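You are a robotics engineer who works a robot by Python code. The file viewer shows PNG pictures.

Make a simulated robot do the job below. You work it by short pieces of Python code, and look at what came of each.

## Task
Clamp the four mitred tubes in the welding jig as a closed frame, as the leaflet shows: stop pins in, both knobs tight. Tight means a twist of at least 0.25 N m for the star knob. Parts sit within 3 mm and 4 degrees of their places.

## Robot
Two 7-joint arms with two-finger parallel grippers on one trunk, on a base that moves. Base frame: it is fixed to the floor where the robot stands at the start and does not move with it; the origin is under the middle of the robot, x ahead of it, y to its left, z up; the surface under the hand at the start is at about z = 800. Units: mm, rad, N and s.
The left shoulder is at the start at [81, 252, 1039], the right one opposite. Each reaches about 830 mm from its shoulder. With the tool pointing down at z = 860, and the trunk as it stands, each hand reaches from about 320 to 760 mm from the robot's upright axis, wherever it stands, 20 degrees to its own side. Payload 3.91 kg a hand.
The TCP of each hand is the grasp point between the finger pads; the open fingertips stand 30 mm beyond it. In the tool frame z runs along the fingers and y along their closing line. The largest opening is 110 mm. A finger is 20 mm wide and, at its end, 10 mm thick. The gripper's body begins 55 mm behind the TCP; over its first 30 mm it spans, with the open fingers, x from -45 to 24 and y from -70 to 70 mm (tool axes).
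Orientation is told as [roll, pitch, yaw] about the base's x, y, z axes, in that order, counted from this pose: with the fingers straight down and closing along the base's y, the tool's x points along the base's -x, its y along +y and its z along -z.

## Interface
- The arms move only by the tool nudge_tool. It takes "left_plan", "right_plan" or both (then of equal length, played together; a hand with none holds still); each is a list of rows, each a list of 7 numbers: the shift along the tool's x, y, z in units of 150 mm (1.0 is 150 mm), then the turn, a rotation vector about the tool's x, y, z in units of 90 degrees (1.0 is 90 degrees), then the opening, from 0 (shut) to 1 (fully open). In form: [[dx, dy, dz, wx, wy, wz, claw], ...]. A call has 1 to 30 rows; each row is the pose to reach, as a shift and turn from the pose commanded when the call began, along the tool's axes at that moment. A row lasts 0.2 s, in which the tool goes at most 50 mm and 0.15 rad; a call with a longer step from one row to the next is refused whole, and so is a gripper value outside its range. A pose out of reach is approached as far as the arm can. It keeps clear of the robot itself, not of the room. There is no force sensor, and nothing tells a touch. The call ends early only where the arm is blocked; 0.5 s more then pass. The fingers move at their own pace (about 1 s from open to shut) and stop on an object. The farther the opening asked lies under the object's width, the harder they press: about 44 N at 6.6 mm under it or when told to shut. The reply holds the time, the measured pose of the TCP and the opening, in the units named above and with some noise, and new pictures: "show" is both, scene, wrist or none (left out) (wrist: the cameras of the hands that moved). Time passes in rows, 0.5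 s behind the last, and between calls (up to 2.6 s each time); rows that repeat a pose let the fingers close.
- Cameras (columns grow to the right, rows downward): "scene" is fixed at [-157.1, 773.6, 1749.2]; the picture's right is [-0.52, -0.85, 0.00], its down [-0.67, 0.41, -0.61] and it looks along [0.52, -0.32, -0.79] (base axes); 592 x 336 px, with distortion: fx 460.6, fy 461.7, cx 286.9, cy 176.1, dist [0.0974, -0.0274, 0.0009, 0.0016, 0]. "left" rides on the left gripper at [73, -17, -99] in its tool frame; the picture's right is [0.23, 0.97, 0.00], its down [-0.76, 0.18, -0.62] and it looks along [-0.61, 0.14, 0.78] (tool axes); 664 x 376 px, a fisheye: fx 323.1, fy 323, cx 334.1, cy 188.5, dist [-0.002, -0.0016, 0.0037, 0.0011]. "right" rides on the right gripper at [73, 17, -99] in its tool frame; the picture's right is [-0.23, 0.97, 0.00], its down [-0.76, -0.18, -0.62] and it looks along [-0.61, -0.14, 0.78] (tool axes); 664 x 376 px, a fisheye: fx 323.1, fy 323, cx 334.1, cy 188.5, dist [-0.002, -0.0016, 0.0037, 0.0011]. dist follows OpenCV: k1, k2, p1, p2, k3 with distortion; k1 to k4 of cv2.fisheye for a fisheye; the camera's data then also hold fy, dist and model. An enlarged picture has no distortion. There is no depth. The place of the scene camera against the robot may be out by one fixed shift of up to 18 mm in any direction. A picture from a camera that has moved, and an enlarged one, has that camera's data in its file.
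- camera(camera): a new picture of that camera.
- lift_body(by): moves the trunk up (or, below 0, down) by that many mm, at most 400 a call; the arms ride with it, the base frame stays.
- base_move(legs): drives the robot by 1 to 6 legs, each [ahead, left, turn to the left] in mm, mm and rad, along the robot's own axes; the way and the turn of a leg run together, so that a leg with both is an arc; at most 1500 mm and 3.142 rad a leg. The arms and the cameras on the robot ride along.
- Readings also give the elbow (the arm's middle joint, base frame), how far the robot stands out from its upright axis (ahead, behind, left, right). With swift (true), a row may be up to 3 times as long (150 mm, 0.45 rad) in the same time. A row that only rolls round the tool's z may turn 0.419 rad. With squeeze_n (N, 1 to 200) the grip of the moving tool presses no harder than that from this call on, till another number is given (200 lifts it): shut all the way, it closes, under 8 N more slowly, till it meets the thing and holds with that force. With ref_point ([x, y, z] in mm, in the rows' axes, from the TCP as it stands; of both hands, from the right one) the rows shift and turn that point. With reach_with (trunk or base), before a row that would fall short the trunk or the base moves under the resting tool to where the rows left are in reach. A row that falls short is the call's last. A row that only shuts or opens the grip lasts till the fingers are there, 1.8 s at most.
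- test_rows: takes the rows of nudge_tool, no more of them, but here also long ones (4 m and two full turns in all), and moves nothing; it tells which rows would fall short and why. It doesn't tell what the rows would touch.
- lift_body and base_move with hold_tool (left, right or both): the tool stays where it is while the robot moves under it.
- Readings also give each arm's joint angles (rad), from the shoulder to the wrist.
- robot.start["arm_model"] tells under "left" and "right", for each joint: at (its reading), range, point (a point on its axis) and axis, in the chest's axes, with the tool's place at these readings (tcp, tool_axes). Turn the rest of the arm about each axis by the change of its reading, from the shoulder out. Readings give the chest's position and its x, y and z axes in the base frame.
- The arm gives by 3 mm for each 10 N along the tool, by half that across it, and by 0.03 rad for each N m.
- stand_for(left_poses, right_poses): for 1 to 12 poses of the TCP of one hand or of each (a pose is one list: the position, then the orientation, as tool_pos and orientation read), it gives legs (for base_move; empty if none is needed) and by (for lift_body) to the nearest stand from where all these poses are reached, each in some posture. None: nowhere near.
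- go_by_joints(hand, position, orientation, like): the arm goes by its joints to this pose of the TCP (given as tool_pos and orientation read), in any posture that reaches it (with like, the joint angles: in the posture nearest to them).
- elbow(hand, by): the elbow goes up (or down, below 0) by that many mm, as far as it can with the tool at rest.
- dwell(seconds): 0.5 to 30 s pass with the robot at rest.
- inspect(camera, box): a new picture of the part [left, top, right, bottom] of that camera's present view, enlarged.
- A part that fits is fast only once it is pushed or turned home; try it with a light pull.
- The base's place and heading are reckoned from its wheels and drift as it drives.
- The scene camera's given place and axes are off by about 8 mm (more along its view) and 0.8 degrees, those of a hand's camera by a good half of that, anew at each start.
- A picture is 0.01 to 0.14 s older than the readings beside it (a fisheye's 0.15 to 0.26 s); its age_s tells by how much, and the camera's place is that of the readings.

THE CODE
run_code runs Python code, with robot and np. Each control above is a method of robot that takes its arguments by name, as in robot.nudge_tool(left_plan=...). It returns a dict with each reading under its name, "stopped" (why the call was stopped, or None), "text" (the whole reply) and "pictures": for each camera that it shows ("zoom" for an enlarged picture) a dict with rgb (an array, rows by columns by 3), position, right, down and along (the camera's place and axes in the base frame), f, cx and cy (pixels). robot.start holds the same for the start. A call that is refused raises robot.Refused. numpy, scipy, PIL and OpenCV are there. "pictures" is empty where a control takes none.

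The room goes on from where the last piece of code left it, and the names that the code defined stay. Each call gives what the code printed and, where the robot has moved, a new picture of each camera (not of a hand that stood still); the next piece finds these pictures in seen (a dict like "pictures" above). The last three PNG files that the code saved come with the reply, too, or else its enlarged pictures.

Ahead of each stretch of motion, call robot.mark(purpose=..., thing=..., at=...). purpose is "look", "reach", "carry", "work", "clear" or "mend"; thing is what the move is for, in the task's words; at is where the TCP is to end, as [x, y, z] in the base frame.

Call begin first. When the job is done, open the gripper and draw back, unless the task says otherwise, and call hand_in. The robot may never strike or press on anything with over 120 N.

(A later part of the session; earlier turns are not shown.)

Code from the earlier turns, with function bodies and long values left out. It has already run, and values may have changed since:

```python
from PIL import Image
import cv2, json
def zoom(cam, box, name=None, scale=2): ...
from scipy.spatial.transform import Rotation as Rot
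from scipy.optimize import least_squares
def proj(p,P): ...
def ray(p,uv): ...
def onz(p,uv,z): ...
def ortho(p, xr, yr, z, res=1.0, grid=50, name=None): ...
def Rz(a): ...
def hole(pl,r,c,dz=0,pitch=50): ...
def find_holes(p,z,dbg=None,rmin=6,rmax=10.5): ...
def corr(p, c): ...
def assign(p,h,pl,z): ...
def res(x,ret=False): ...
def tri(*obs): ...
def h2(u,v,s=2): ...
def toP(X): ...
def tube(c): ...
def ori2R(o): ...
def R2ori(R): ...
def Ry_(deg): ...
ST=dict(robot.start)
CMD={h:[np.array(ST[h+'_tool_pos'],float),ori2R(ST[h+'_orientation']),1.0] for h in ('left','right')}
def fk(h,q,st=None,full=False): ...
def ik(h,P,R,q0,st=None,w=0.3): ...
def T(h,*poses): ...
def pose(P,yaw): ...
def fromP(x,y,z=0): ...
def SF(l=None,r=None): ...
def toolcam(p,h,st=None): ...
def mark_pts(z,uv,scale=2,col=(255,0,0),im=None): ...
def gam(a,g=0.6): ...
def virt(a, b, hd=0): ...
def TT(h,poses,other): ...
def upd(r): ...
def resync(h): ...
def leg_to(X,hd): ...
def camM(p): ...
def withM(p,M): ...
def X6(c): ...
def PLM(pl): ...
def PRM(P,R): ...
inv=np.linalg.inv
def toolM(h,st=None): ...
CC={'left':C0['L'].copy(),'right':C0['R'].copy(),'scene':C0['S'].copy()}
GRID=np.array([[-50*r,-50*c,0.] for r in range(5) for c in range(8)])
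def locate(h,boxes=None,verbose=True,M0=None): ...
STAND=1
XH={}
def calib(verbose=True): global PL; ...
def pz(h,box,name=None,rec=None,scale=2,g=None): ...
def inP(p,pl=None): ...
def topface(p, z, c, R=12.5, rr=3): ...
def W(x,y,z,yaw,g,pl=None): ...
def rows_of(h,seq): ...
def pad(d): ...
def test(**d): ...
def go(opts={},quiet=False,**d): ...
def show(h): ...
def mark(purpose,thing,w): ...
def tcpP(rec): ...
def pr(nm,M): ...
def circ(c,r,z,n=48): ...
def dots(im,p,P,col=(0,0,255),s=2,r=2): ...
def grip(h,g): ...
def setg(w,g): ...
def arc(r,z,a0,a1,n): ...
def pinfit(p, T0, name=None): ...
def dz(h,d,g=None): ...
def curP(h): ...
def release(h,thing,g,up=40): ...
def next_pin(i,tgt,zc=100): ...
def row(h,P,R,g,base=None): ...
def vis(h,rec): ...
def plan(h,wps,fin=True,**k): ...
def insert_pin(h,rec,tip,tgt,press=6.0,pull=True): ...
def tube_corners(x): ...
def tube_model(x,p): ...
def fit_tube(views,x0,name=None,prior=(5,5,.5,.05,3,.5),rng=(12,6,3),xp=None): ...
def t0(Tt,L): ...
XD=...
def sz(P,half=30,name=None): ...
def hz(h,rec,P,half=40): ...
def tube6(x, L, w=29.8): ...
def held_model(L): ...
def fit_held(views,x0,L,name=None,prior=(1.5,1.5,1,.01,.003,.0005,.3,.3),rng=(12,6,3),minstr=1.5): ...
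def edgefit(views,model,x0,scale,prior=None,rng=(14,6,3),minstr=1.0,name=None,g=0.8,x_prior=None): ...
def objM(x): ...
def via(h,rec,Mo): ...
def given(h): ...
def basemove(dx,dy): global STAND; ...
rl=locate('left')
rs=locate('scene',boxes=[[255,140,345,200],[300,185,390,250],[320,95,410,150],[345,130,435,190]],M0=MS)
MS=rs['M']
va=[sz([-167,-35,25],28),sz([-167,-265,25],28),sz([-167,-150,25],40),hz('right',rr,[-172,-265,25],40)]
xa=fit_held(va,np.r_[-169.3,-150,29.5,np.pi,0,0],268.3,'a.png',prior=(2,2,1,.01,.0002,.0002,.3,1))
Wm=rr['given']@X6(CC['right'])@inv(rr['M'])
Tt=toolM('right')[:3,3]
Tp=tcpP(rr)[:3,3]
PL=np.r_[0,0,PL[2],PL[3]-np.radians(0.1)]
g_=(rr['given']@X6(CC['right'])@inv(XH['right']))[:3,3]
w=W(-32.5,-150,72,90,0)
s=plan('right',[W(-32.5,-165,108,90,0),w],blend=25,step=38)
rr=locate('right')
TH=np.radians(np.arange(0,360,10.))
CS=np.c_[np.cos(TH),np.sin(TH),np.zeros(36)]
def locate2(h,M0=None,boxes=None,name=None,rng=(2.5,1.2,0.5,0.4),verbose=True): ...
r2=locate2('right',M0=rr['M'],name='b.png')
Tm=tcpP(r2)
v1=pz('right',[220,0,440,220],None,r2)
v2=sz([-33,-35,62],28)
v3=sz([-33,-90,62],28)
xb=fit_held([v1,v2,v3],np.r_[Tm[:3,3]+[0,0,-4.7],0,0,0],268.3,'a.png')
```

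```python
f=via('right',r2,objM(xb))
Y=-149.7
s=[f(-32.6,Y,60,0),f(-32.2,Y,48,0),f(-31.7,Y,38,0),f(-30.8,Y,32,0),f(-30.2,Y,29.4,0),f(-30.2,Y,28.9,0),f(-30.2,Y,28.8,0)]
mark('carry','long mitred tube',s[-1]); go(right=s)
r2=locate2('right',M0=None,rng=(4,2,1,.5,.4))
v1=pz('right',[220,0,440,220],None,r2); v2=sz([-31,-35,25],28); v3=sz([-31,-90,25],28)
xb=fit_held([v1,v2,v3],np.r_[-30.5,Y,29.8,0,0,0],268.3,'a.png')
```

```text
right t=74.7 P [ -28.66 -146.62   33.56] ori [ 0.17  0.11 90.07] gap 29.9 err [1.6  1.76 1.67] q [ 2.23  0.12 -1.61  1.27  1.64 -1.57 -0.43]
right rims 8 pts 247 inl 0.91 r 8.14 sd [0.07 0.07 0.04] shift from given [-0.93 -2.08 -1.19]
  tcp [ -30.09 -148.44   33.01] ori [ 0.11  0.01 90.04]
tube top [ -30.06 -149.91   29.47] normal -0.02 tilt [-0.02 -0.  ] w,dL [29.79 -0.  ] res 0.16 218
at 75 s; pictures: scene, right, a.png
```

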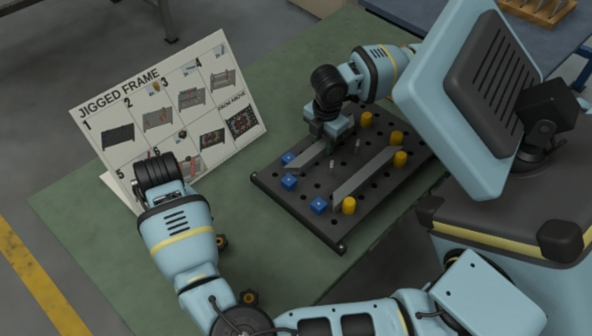

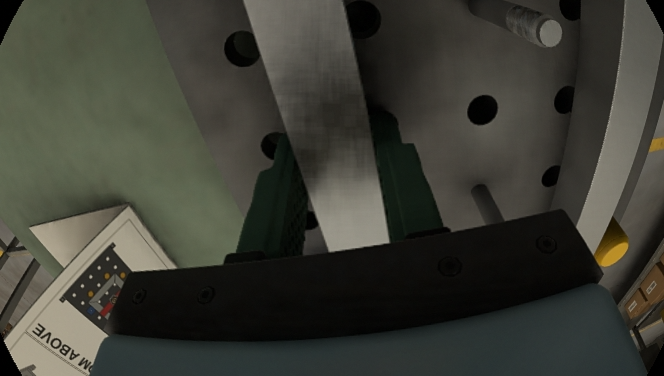

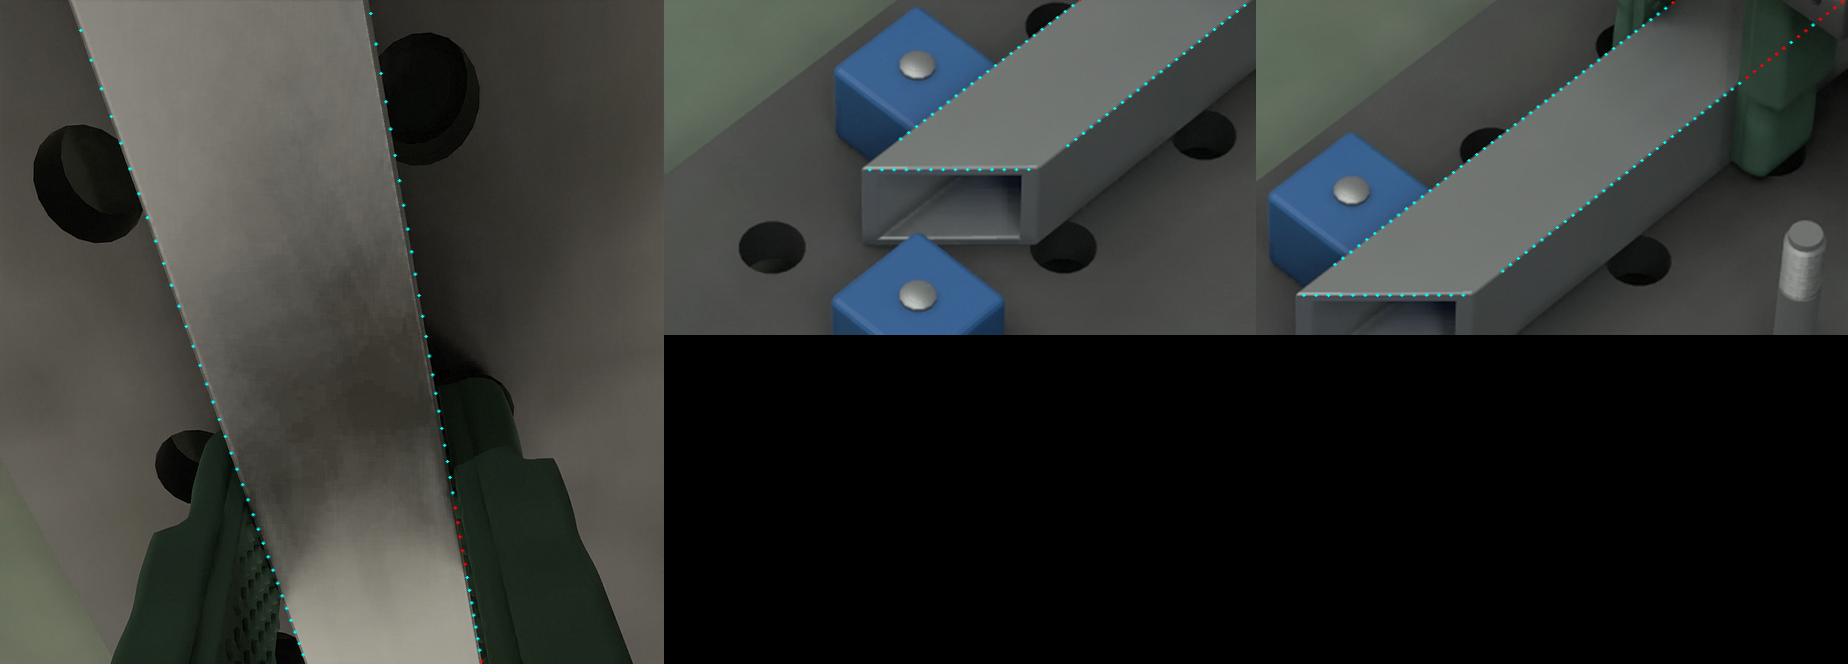

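```python
import warnings; warnings.filterwarnings('ignore')
mark('clear','long mitred tube',grip('right',46)); go(right=[grip('right',46)],quiet=True)
c,yaw=curP('right'); gl=given('left'); vis('left',gl); pr('l',tcpP(gl))
yD=np.degrees(XD[3])+90
wr=W(XD[0],XD[1],105,yD,52); wl=W(-107,-269,75,0,0)
sr=plan('right',[W(c[0],c[1],120,yaw,46),W(XD[0],XD[1],120,yD,52),wr],blend=35,step=44)
sl=plan('left',[W(-107,-269,112,0,0),wl],blend=25,step=42)
print(len(sr),len(sl),test(left=sl+[W(-107,-269,34,0,0)],right=sr))
mark('carry','short mitred tube',wl)
go(left=sl,right=sr)
rl=locate2('left',rng=(5,2.5,1,.5,.4),name='b.png'); rr=locate2('right',rng=(5,2.5,1,.5,.4),name='c.png')
```

```text
l [-34.26 302.27 110.4 ] ori [0.25 0.1  0.2 ]
14 18 every row is in reach
left t=79.2 P [-105.42 -269.18   73.56] ori [ 0.17  0.11 -0.23] gap 29.8 err [ 1.58 -0.18 -1.44] q [ 2.28 -0.13 -1.53  1.24  1.68 -1.64  1.38]
right t=79.2 P [-187.75 -494.02  106.06] ori [ -0.17  -0.11 100.55] gap 51.1 err [0.59 1.95 1.06] q [ 2.33  1.27 -1.45  2.16  1.78 -1.78 -0.85]
left rims 18 pts 631 inl 0.79 r 8.04 sd [0.03 0.03 0.02] shift from given [-2.54 -0.15  0.31]
  tcp [-107.8  -270.5    74.24] ori [ 0.02  0.18 -0.24]
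right rims 3 pts 57 inl 0.63 r 7.96 sd [0.38 0.31 0.58] shift from given [-2.23 -2.02  0.29]
  tcp [-189.13 -495.22  107.54] ori [ -0.    -0.31 100.57]
at 79 s; pictures: scene, right, left, b.png, c.png
```

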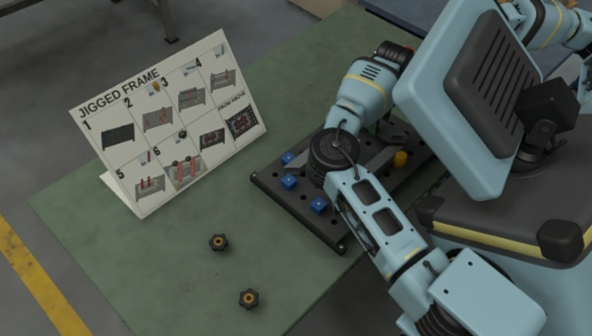

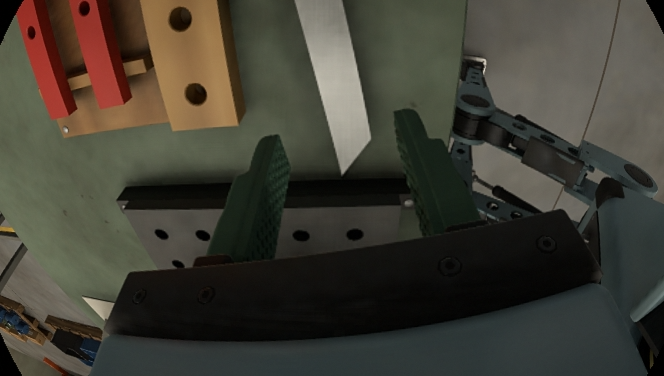

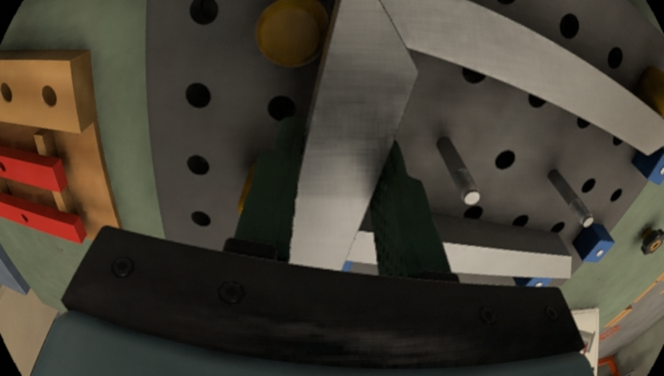

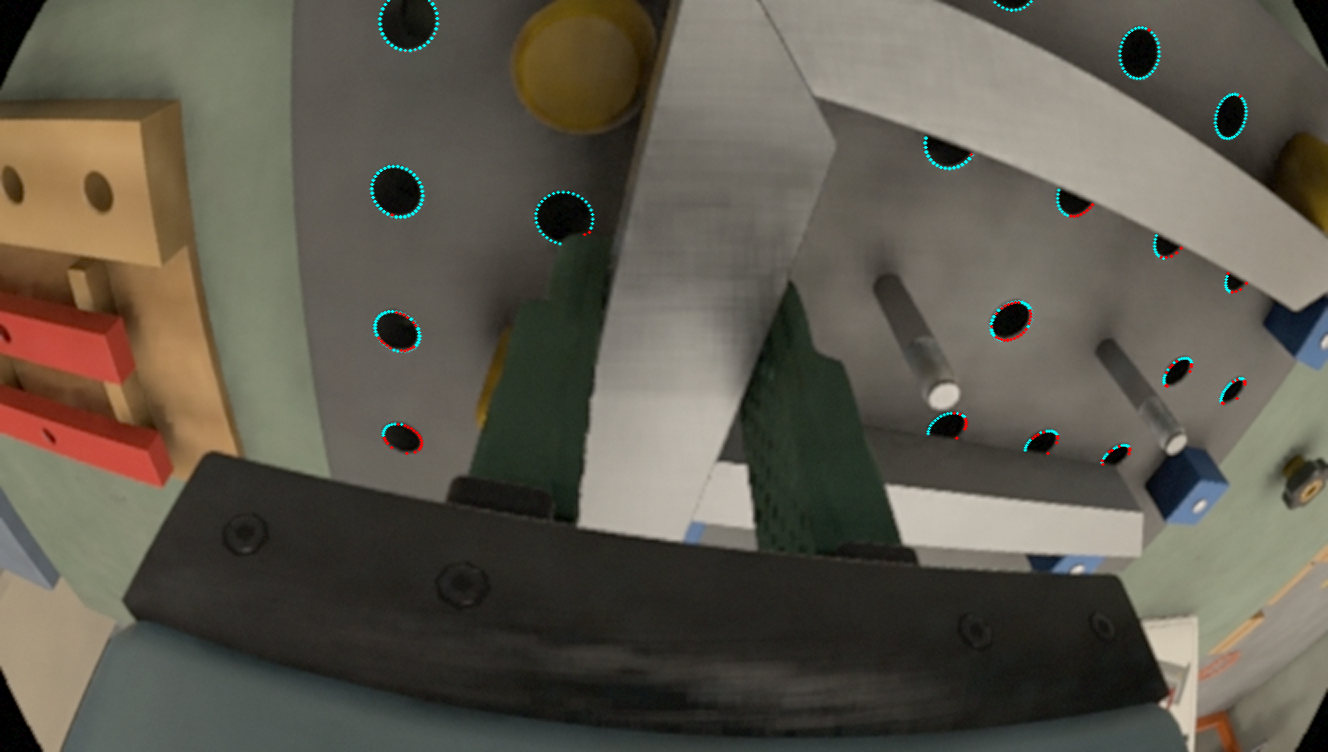

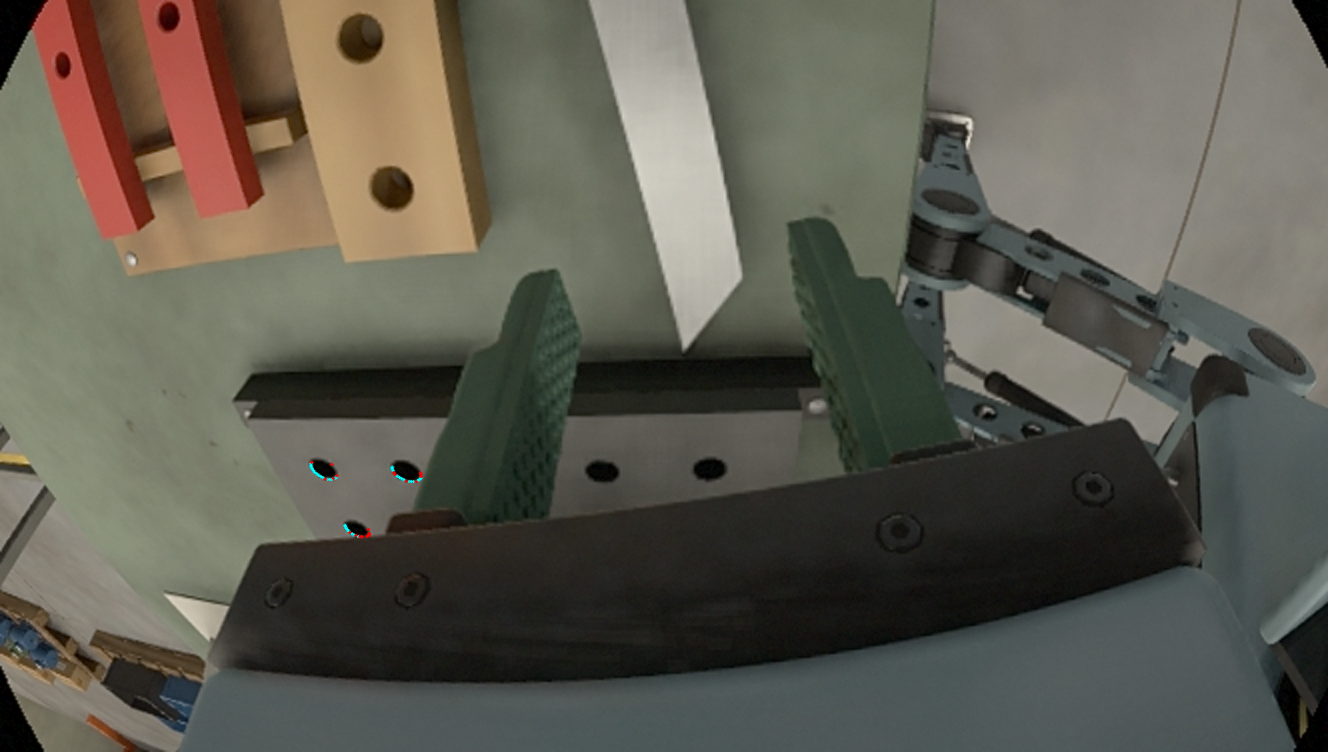

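```python
r1=locate('left',M0=rl['M']); pr('pnp',tcpP(r1))
Tm=tcpP(rl)
v1=pz('left',[250,0,470,200],None,rl); v2=pz('left',[210,0,510,60],None,rl); v3=pz('left',[270,130,410,270],None,rl)
xc=fit_held([v1,v2,v3],np.r_[Tm[:3,3]+[7,0,-5.5],np.radians(-90.2),0,0],168.2,'a.png',prior=(3,1,1,.005,.003,.0005,.15,.1),rng=(20,8,4,3))
v4=pz('left',[380,0,664,170],None,rl); v5=pz('left',[420,200,620,300],None,rl)
xa_=fit_held([v2,v4],xa,268.3,'b.png',prior=(1,1,.1,.005,.0002,.0002,.1,.1),rng=(5,3))
xb_=fit_held([v5],xb,268.3,None,prior=(1,1,.1,.005,.0002,.0002,.1,.1),rng=(5,3))
```

```text
left holes 10 rms mrad 0.47 cam [-178.7  -289.29  166.68] shift from prior [-0.34 -0.23 -0.05]
pnp [-107.94 -270.62   74.37] ori [ 0.12  0.06 -0.27]
tube top [-100.32 -270.09   67.81] normal -90.35 tilt [ 0.06 -0.  ] w,dL [29.52 -0.  ] res 0.40 250
tube top [-169.59 -149.23   29.76] normal 179.86 tilt [-0. -0.] w,dL [29.59  0.  ] res 0.44 216
tube top [ -30.1  -150.34   29.46] normal 0.05 tilt [-0.02 -0.  ] w,dL [29.63 -0.  ] res 0.06 112
at 79 s; pictures: a.png, b.png
```

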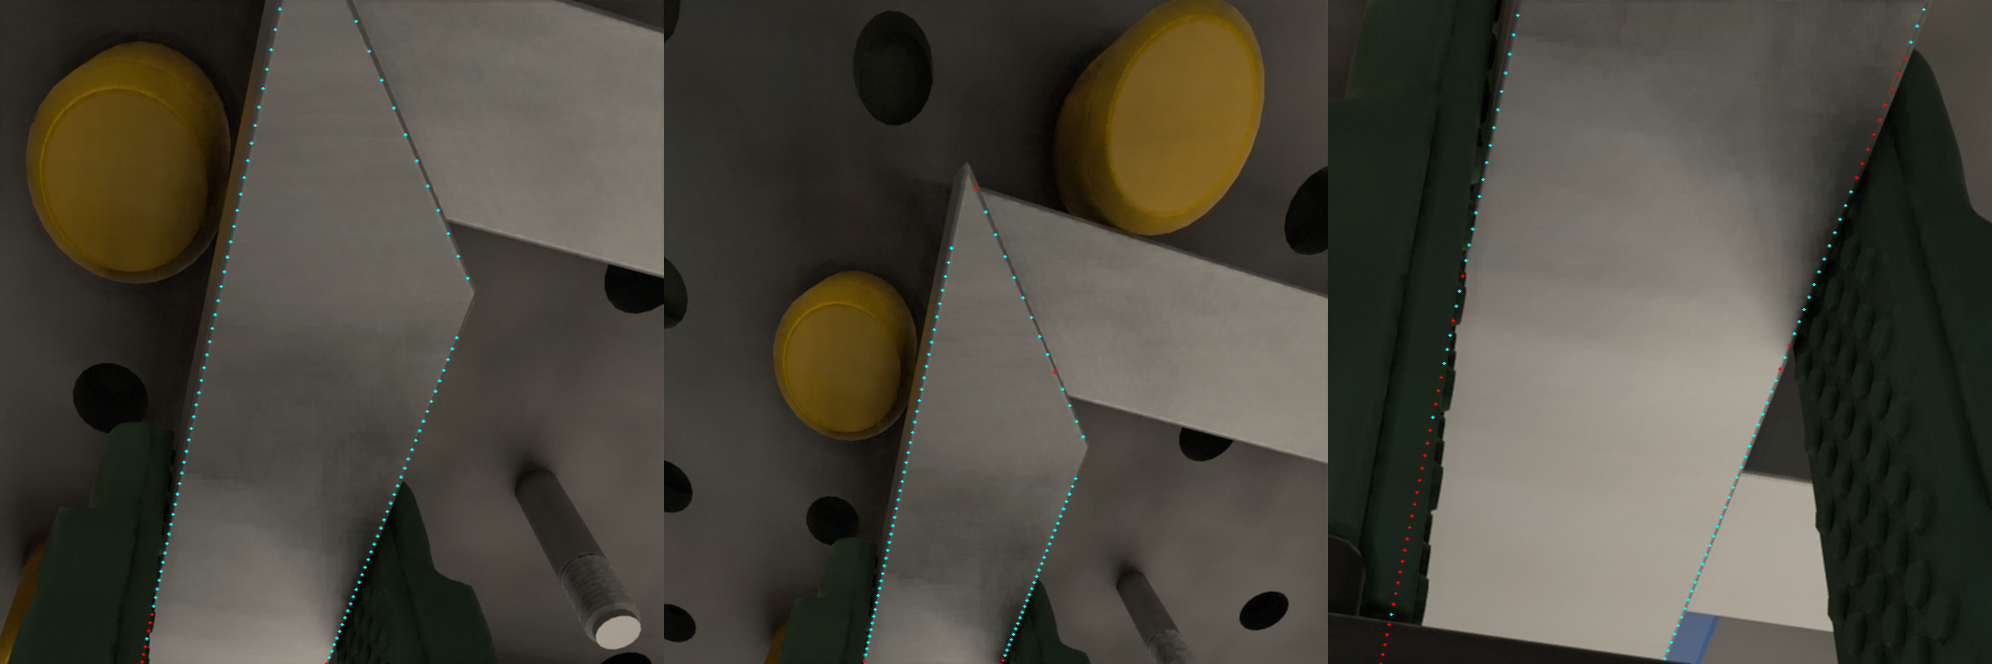

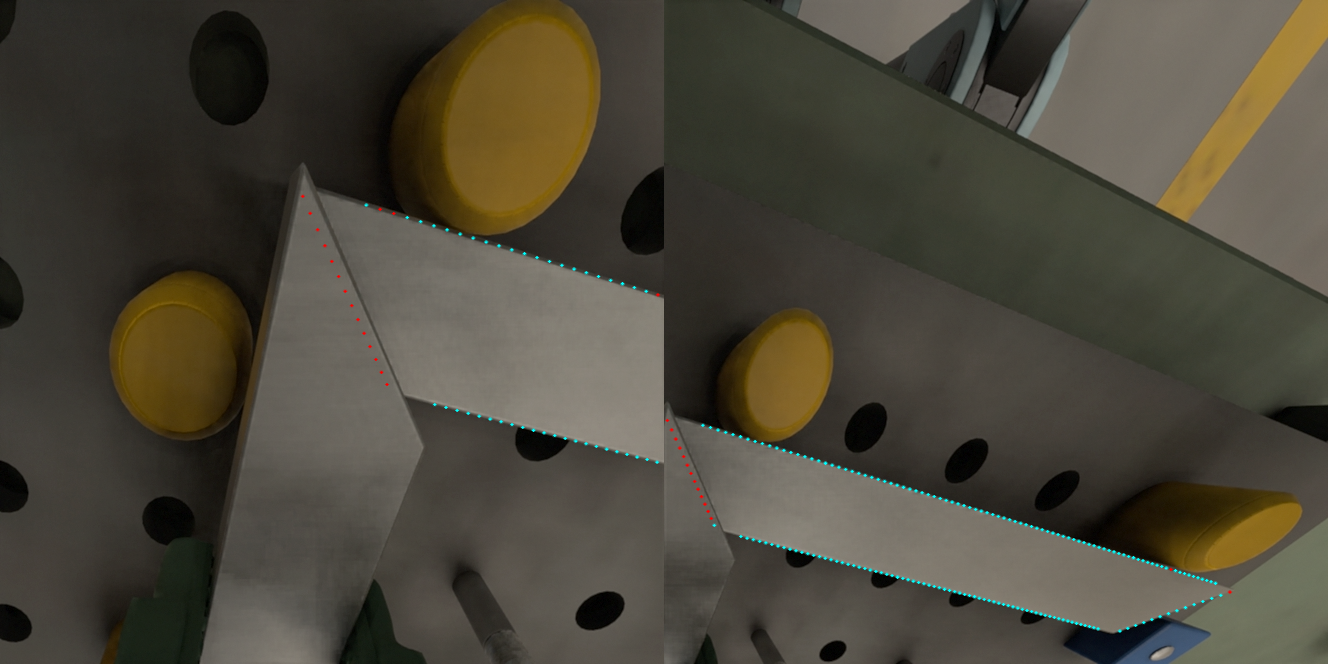

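```python
f=via('left',rl,objM(xc))
X=-100.2
s=[f(X,-269.5,64,-90),f(X,-269.5,58,-90),f(X,-269.5,50,-90),f(X,-269.4,41,-90),f(X,-269.2,34,-90),f(X,-268.7,29.6,-90),f(X,-268.7,28.6,-90),f(X,-268.7,28.5,-90)]
mark('carry','short mitred tube',s[-1]); go(left=s)
rl=locate2('left',rng=(5,2.5,1,.5,.4))
Tm=tcpP(rl); Mo=Tm@inv(inv(objM(xc))@tcpP(r1)); print('by grip',Mo[:3,3])
v1=pz('left',[250,0,470,200],None,rl); v2=pz('left',[210,0,510,60],'a.png',rl,g=.8)
xc2=fit_held([v1,v2],np.r_[Mo[:3,3],np.radians(-90),0,0],168.2,None,prior=(1,1,1,.005,.003,.0005,.15,.1),rng=(5,3))
```

```text
left t=81.0 P [-104.46 -268.58   34.66] ori [0.06 0.   0.23] gap 29.8 err [ 3.21  0.58 -0.28] q [ 2.21 -0.13 -1.58  1.26  1.63 -1.58  1.4 ]
left rims 16 pts 473 inl 0.85 r 8.08 sd [0.03 0.02 0.02] shift from given [-0.24 -2.64 -0.22]
  tcp [-105.81 -270.29   34.92] ori [ 0.17 -0.03  0.23]
by grip [ -98.18 -269.68   28.37]
tube top [ -98.94 -269.83   28.96] normal -89.95 tilt [-0.  0.] w,dL [29.64  0.  ] res 0.29 185
at 81 s; pictures: scene, left, a.png
```

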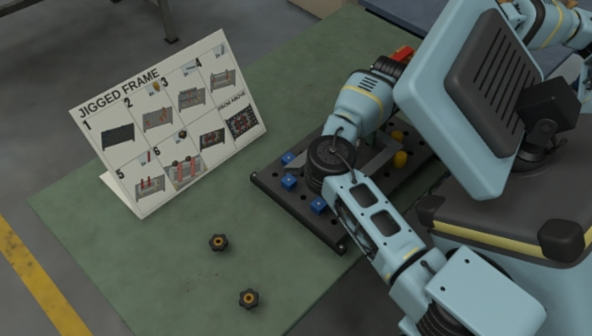

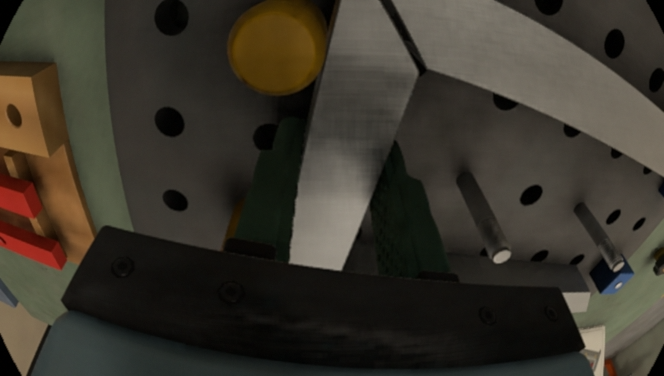

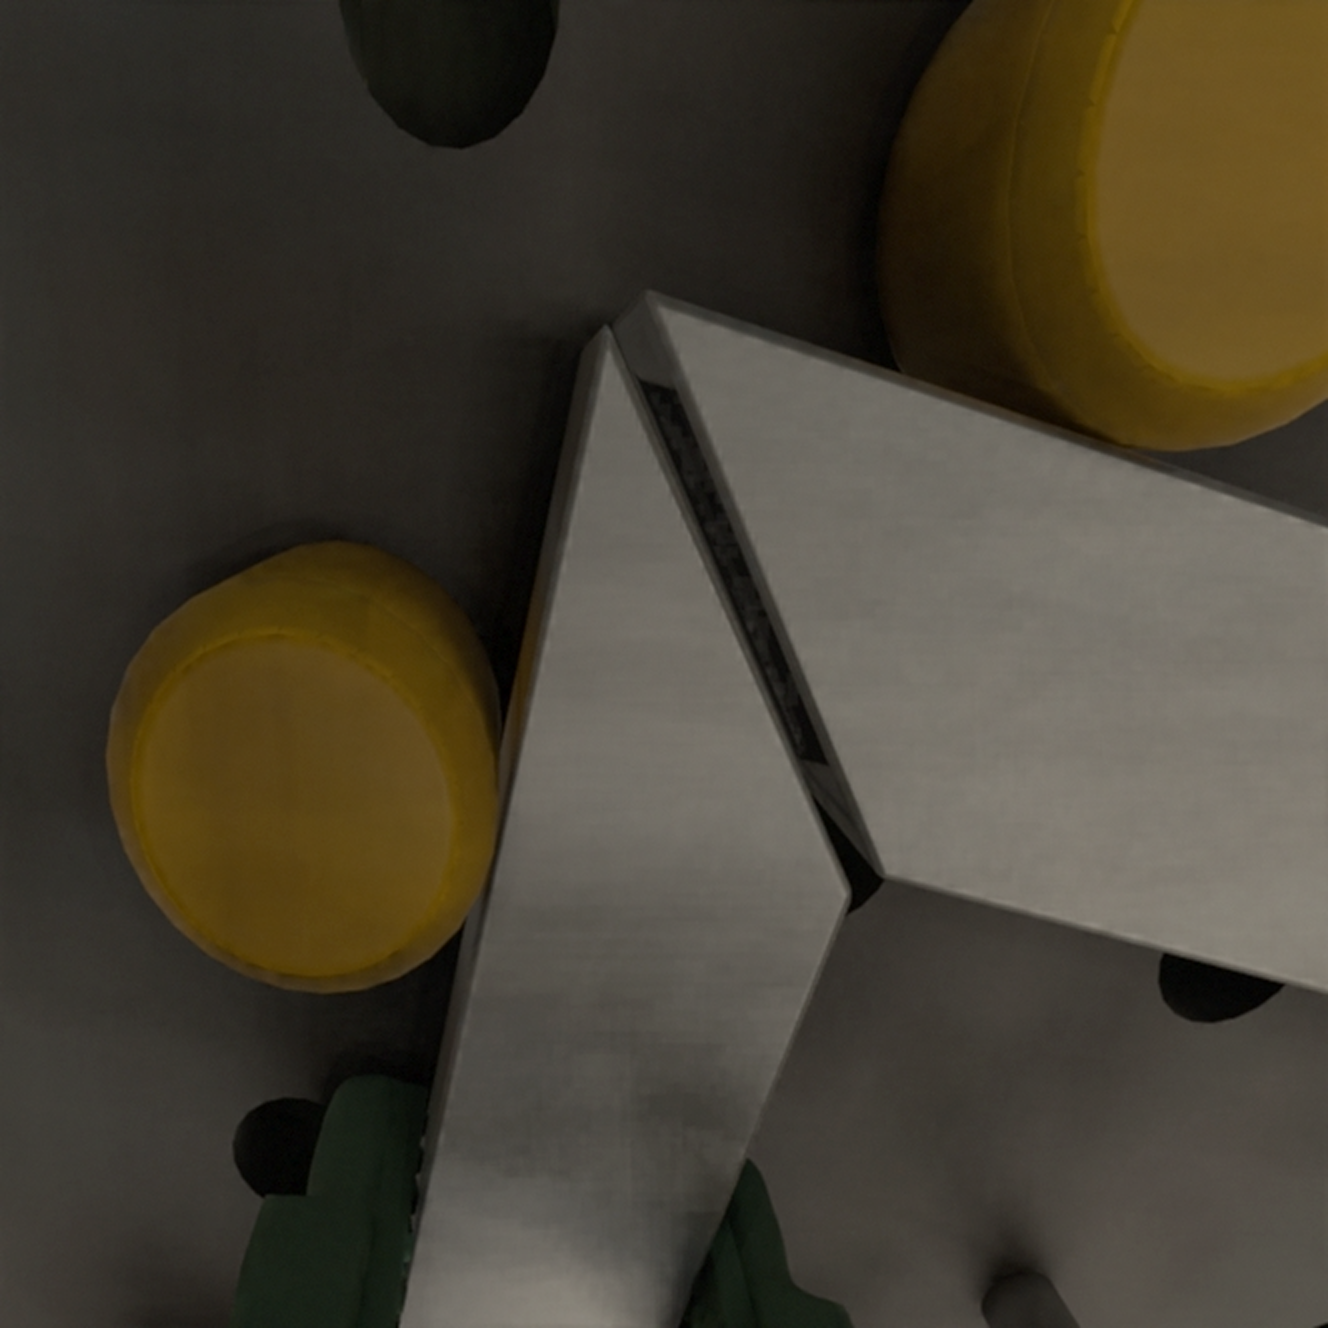

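```python
def shift(h,dx,dy,dz_=0,g=None): return (CMD[h][0]+Rz(PL[3])@[dx,dy,dz_],CMD[h][1],CMD[h][2] if g is None else g/110)
w=shift('left',-1.5,1.4,0.4); mark('work','short mitred tube',w)
go(left=[w,w])
rl=locate2('left',M0=rl['M'],rng=(3,1.5,.7,.4))
v1=pz('left',[250,0,470,200],None,rl); v2=pz('left',[210,0,510,60],'a.png',rl,g=.8)
Tm=tcpP(rl)
xc2=fit_held([v1,v2],np.r_[Tm[:3,3]+[6.9,0.45,-5.8],np.radians(-90),0,0],168.2,None,prior=(1,1,1,.005,.003,.0005,.15,.1),rng=(5,3))
v4=pz('left',[380,0,664,170],None,rl); v5=pz('left',[420,200,620,310],None,rl)
xa_=fit_held([v2,v4],xa,268.3,None,prior=(1,1,.1,.005,.0002,.0002,.1,.1),rng=(5,3))
xb_=fit_held([v5,sz([-31,-35,25],28)],xb,268.3,None,prior=(1,1,.1,.005,.0002,.0002,.1,.1),rng=(5,3))
```

```text
left t=81.5 P [-106.11 -267.28   34.06] ori [-0.06  0.    0.23] gap 29.8 err [ 3.07  0.48 -1.28] q [ 2.21 -0.12 -1.58  1.27  1.63 -1.57  1.4 ]
left rims 15 pts 469 inl 0.85 r 8.08 sd [0.03 0.02 0.02] shift from given [ 0.72 -2.76 -0.52]
  tcp [-106.8  -268.8    34.53] ori [0.05 0.17 0.23]
tube top [ -99.82 -268.39   28.84] normal -89.97 tilt [-0.01  0.  ] w,dL [29.61 -0.  ] res 0.23 180
tube top [-169.67 -148.33   29.76] normal 179.99 tilt [-0. -0.] w,dL [29.58 -0.01] res 0.33 188
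tube top [ -29.89 -150.07   29.46] normal 0.04 tilt [-0.02 -0.  ] w,dL [29.62 -0.  ] res 0.31 98
at 82 s; pictures: scene, a.png
```

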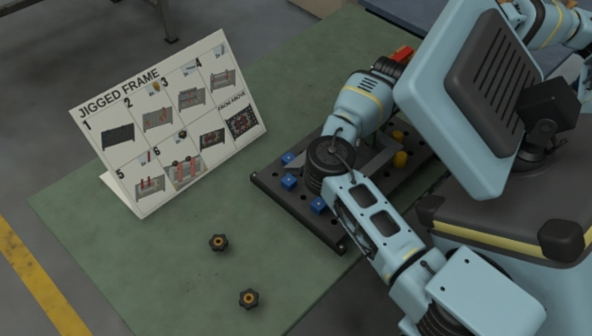

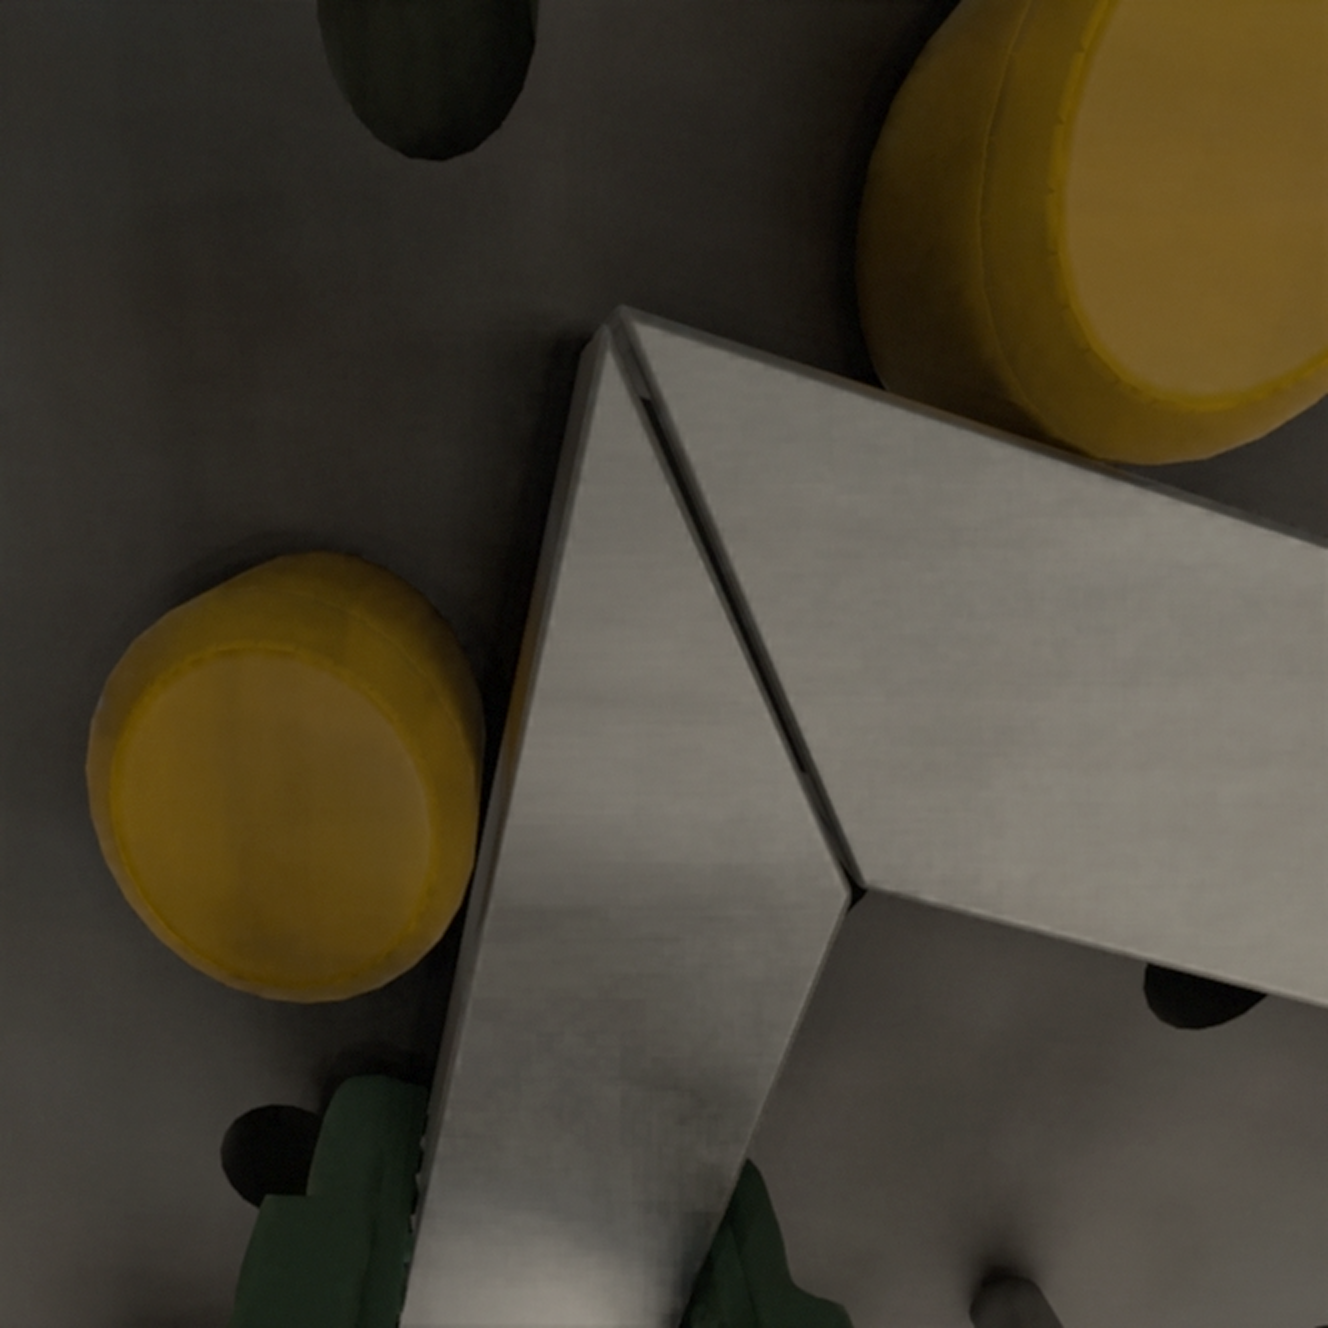

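```python
gr=given('right')
vD=pz('right',[230,0,440,190],None,gr); vD2=pz('right',[170,0,470,60],None,gr)
XD2=fit_tube([vD,vD2],[XD[0]+1,XD[1]+1,-11,XD[3],168.2,29.5],'b.png',prior=(8,8,1,.05,.2,.2),rng=(25,10,4,3))
vis('right',gr); yD=np.degrees(XD2[3])+90
gD=XD2[:2]+Rz(np.radians(yD))[:2,:2]@[-8,0]
mark('clear','short mitred tube',grip('left',44)); go(left=[grip('left',44)],quiet=True)
c,yaw=curP('left')
wr=W(*gD,XD2[2]+5,yD,52); wl=W(-50,222,115,0,62)
sl=plan('left',[W(c[0],c[1],125,yaw,44),wl],step=46)
sr=plan('right',[W(*gD,50,yD,52),wr],step=25); sr+=[setg(wr,0)]
print(len(sl),len(sr),test(left=sl,right=sr))
mark('reach','short mitred tube',wr)
go(left=sl,right=sr)
```

```text
tube c [-186.02 -493.72  -11.56] normal deg 10.77 L 168.18 w 29.45 res 0.05 195
15 9 every row is in reach
left t=86.1 P [-49.9  222.95 115.66] ori [-0.17 -0.23  0.17] gap 61.5 err [0.1  0.95 0.66] q [ 2.29  1.01 -1.45  1.6   1.65 -1.8   0.61]
right t=86.1 P [-185.35 -503.61   -6.64] ori [ -0.17  -0.11 100.55] gap 29.8 err [-0.82 -2.03 -0.08] q [ 2.12  1.32 -1.59  2.19  1.53 -1.53 -0.89]
at 86 s; pictures: scene, right, left, b.png
```

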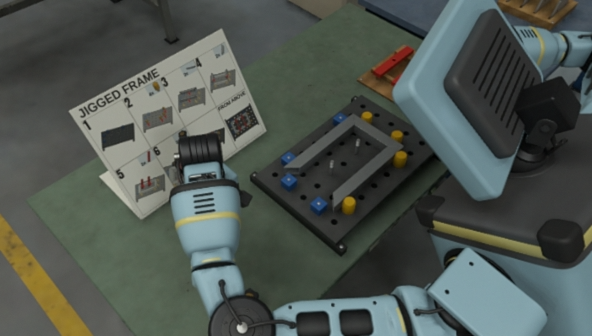

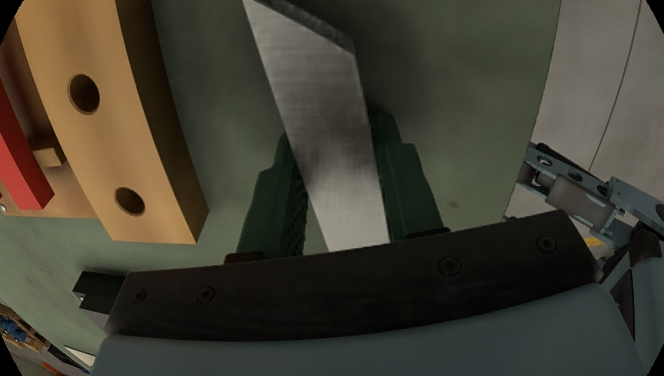

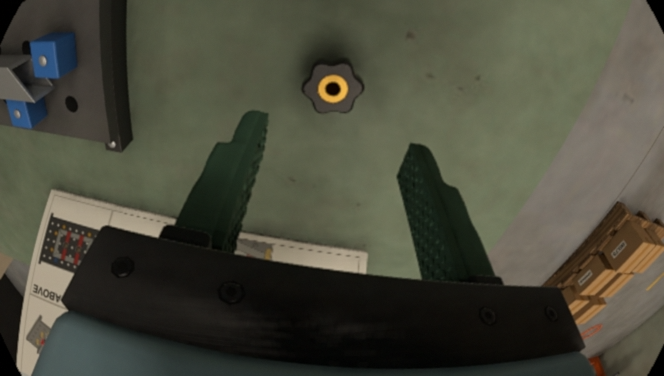

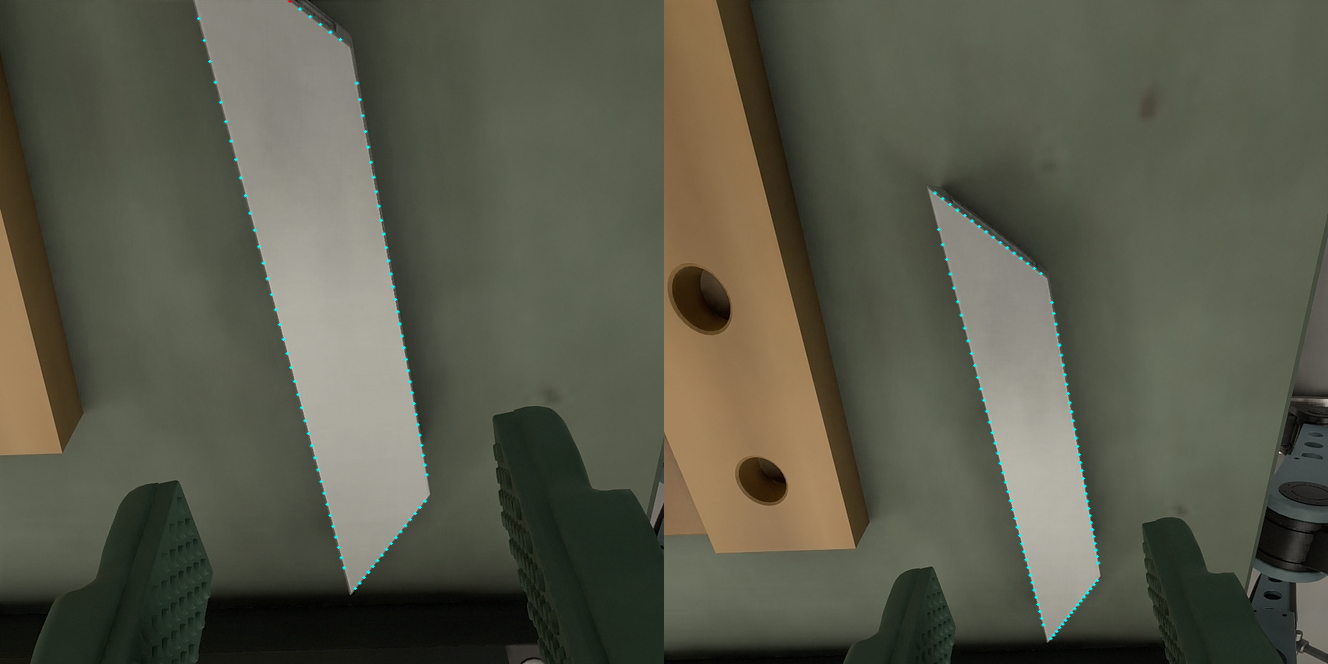

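```python
def frame_check(name=None,which='abc',extra=[]):
    V=[sz([-169,-35,28],26),sz([-169,-265,28],26),sz([-31,-35,28],26),sz([-31,-265,28],26),sz([-100,-150,28],60)]+extra
    X0=dict(a=([-169.6,-149.5,29.7,np.pi,0,0],268.3),b=([-30.1,-150,29.7,0,0,0],268.3),c=([-99.8,-268.5,29.7,-np.pi/2,0,0],168.2),d=([-99.5,-30.7,29.7,np.pi/2,0,0],168.2))
    out={}
    for k in which:
        print(k,end=' '); out[k]=fit_held(V,np.array(X0[k][0]),X0[k][1],None,prior=(2,2,.05,.01,.0002,.0002,.1,.1),rng=(8,4,2.5))
    if name: Image.fromarray(np.vstack([np.hstack([gam(V[2]['rgb'],.8),gam(V[3]['rgb'],.8)]),np.hstack([gam(V[0]['rgb'],.8),gam(V[1]['rgb'],.8)])])).save(name)
    return out
FR=frame_check('a.png')
w=W(-92,-28.5,73,180,0)
s=plan('right',[W(*gD,115,yD,0),W(-92,-28.5,115,180,0),w],blend=28,step=42)
print(len(s),test(right=s+[W(-92,-30,34,180,0)]))
```

```text
a tube top [-169.78 -149.86   29.7 ] normal 179.71 tilt [0. 0.] w,dL [29.62  0.02] res 0.25 256
b tube top [ -30.08 -149.71   29.7 ] normal 0.02 tilt [-0. -0.] w,dL [29.67  0.01] res 0.24 278
c tube top [-100.75 -268.25   29.7 ] normal -89.78 tilt [-0. -0.] w,dL [29.81 -0.03] res 0.28 329
18 every row is in reach
at 86 s; pictures: scene, a.png
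```

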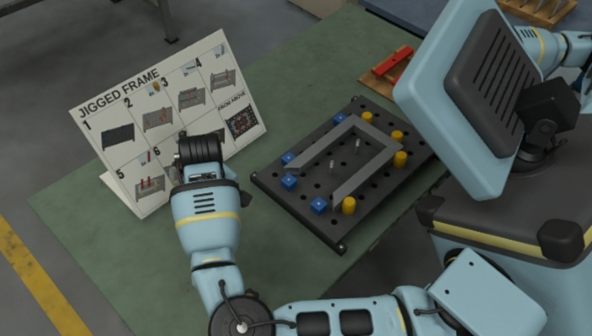

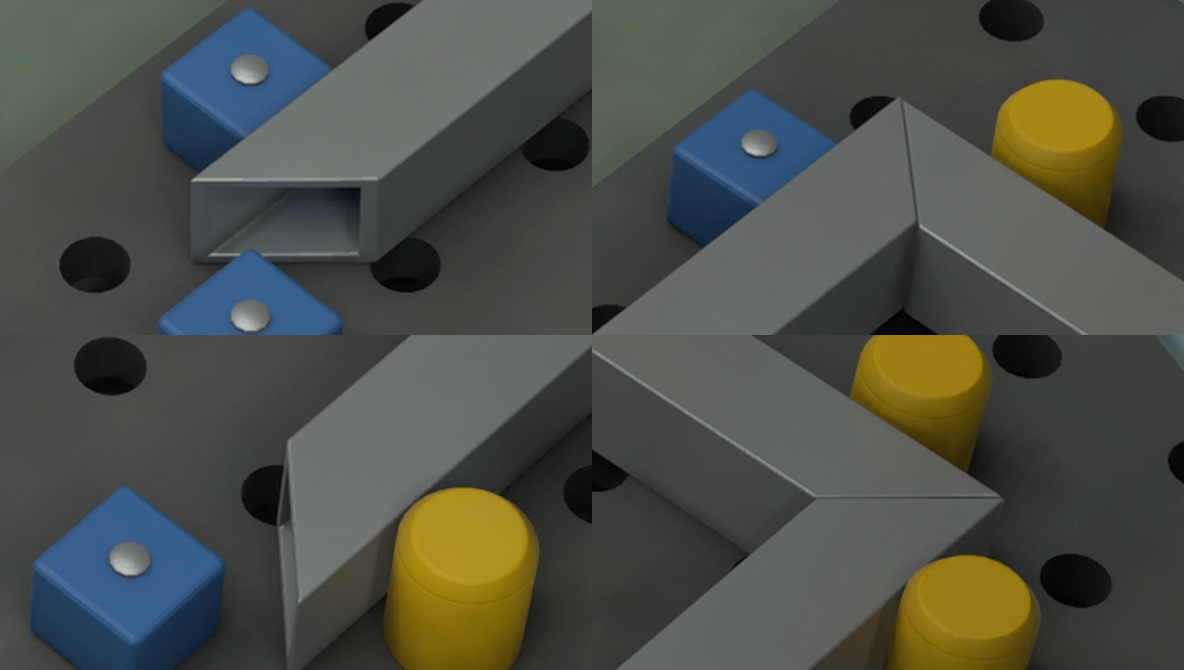

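```python
w=W(-92,-28.5,70,180,0)
s=plan('right',[W(*gD,115,yD,0),W(-92,-28.5,115,180,0),w],blend=28,step=42)
mark('carry','short mitred tube',w); go(right=s+[w])
rr=locate2('right',rng=(5,2.5,1,.5,.4),name='b.png')
Tm=tcpP(rr)
v1=pz('right',[220,0,440,200],None,rr); v2=sz([-160,-30,62],26); v3=sz([-40,-30,62],26)
xd=fit_held([v1,v2,v3],np.r_[Tm[:3,3]+[-9,0,-5],np.radians(90),0,0],168.2,'a.png',prior=(3,1,1,.005,.003,.0005,.15,.1),rng=(24,10,4,3))
```

```text
right t=90.0 P [-92.37 -28.34  68.96] ori [   0.06   -0.06 -179.91] gap 29.8 err [-0.37  0.16 -1.04] q [ 2.26 -0.17 -1.52  1.16  1.65 -1.64 -1.81]
right rims 13 pts 305 inl 0.93 r 8.11 sd [0.04 0.06 0.04] shift from given [-1.47 -2.89  1.29]
  tcp [-93.01 -30.66  69.77] ori [  -0.03   -0.01 -179.94]
tube top [-102.73  -30.17   65.89] normal 89.88 tilt [0.08 0.  ] w,dL [29.67 -0.03] res 0.39 221
at 90 s; pictures: scene, right, b.png, a.png
```

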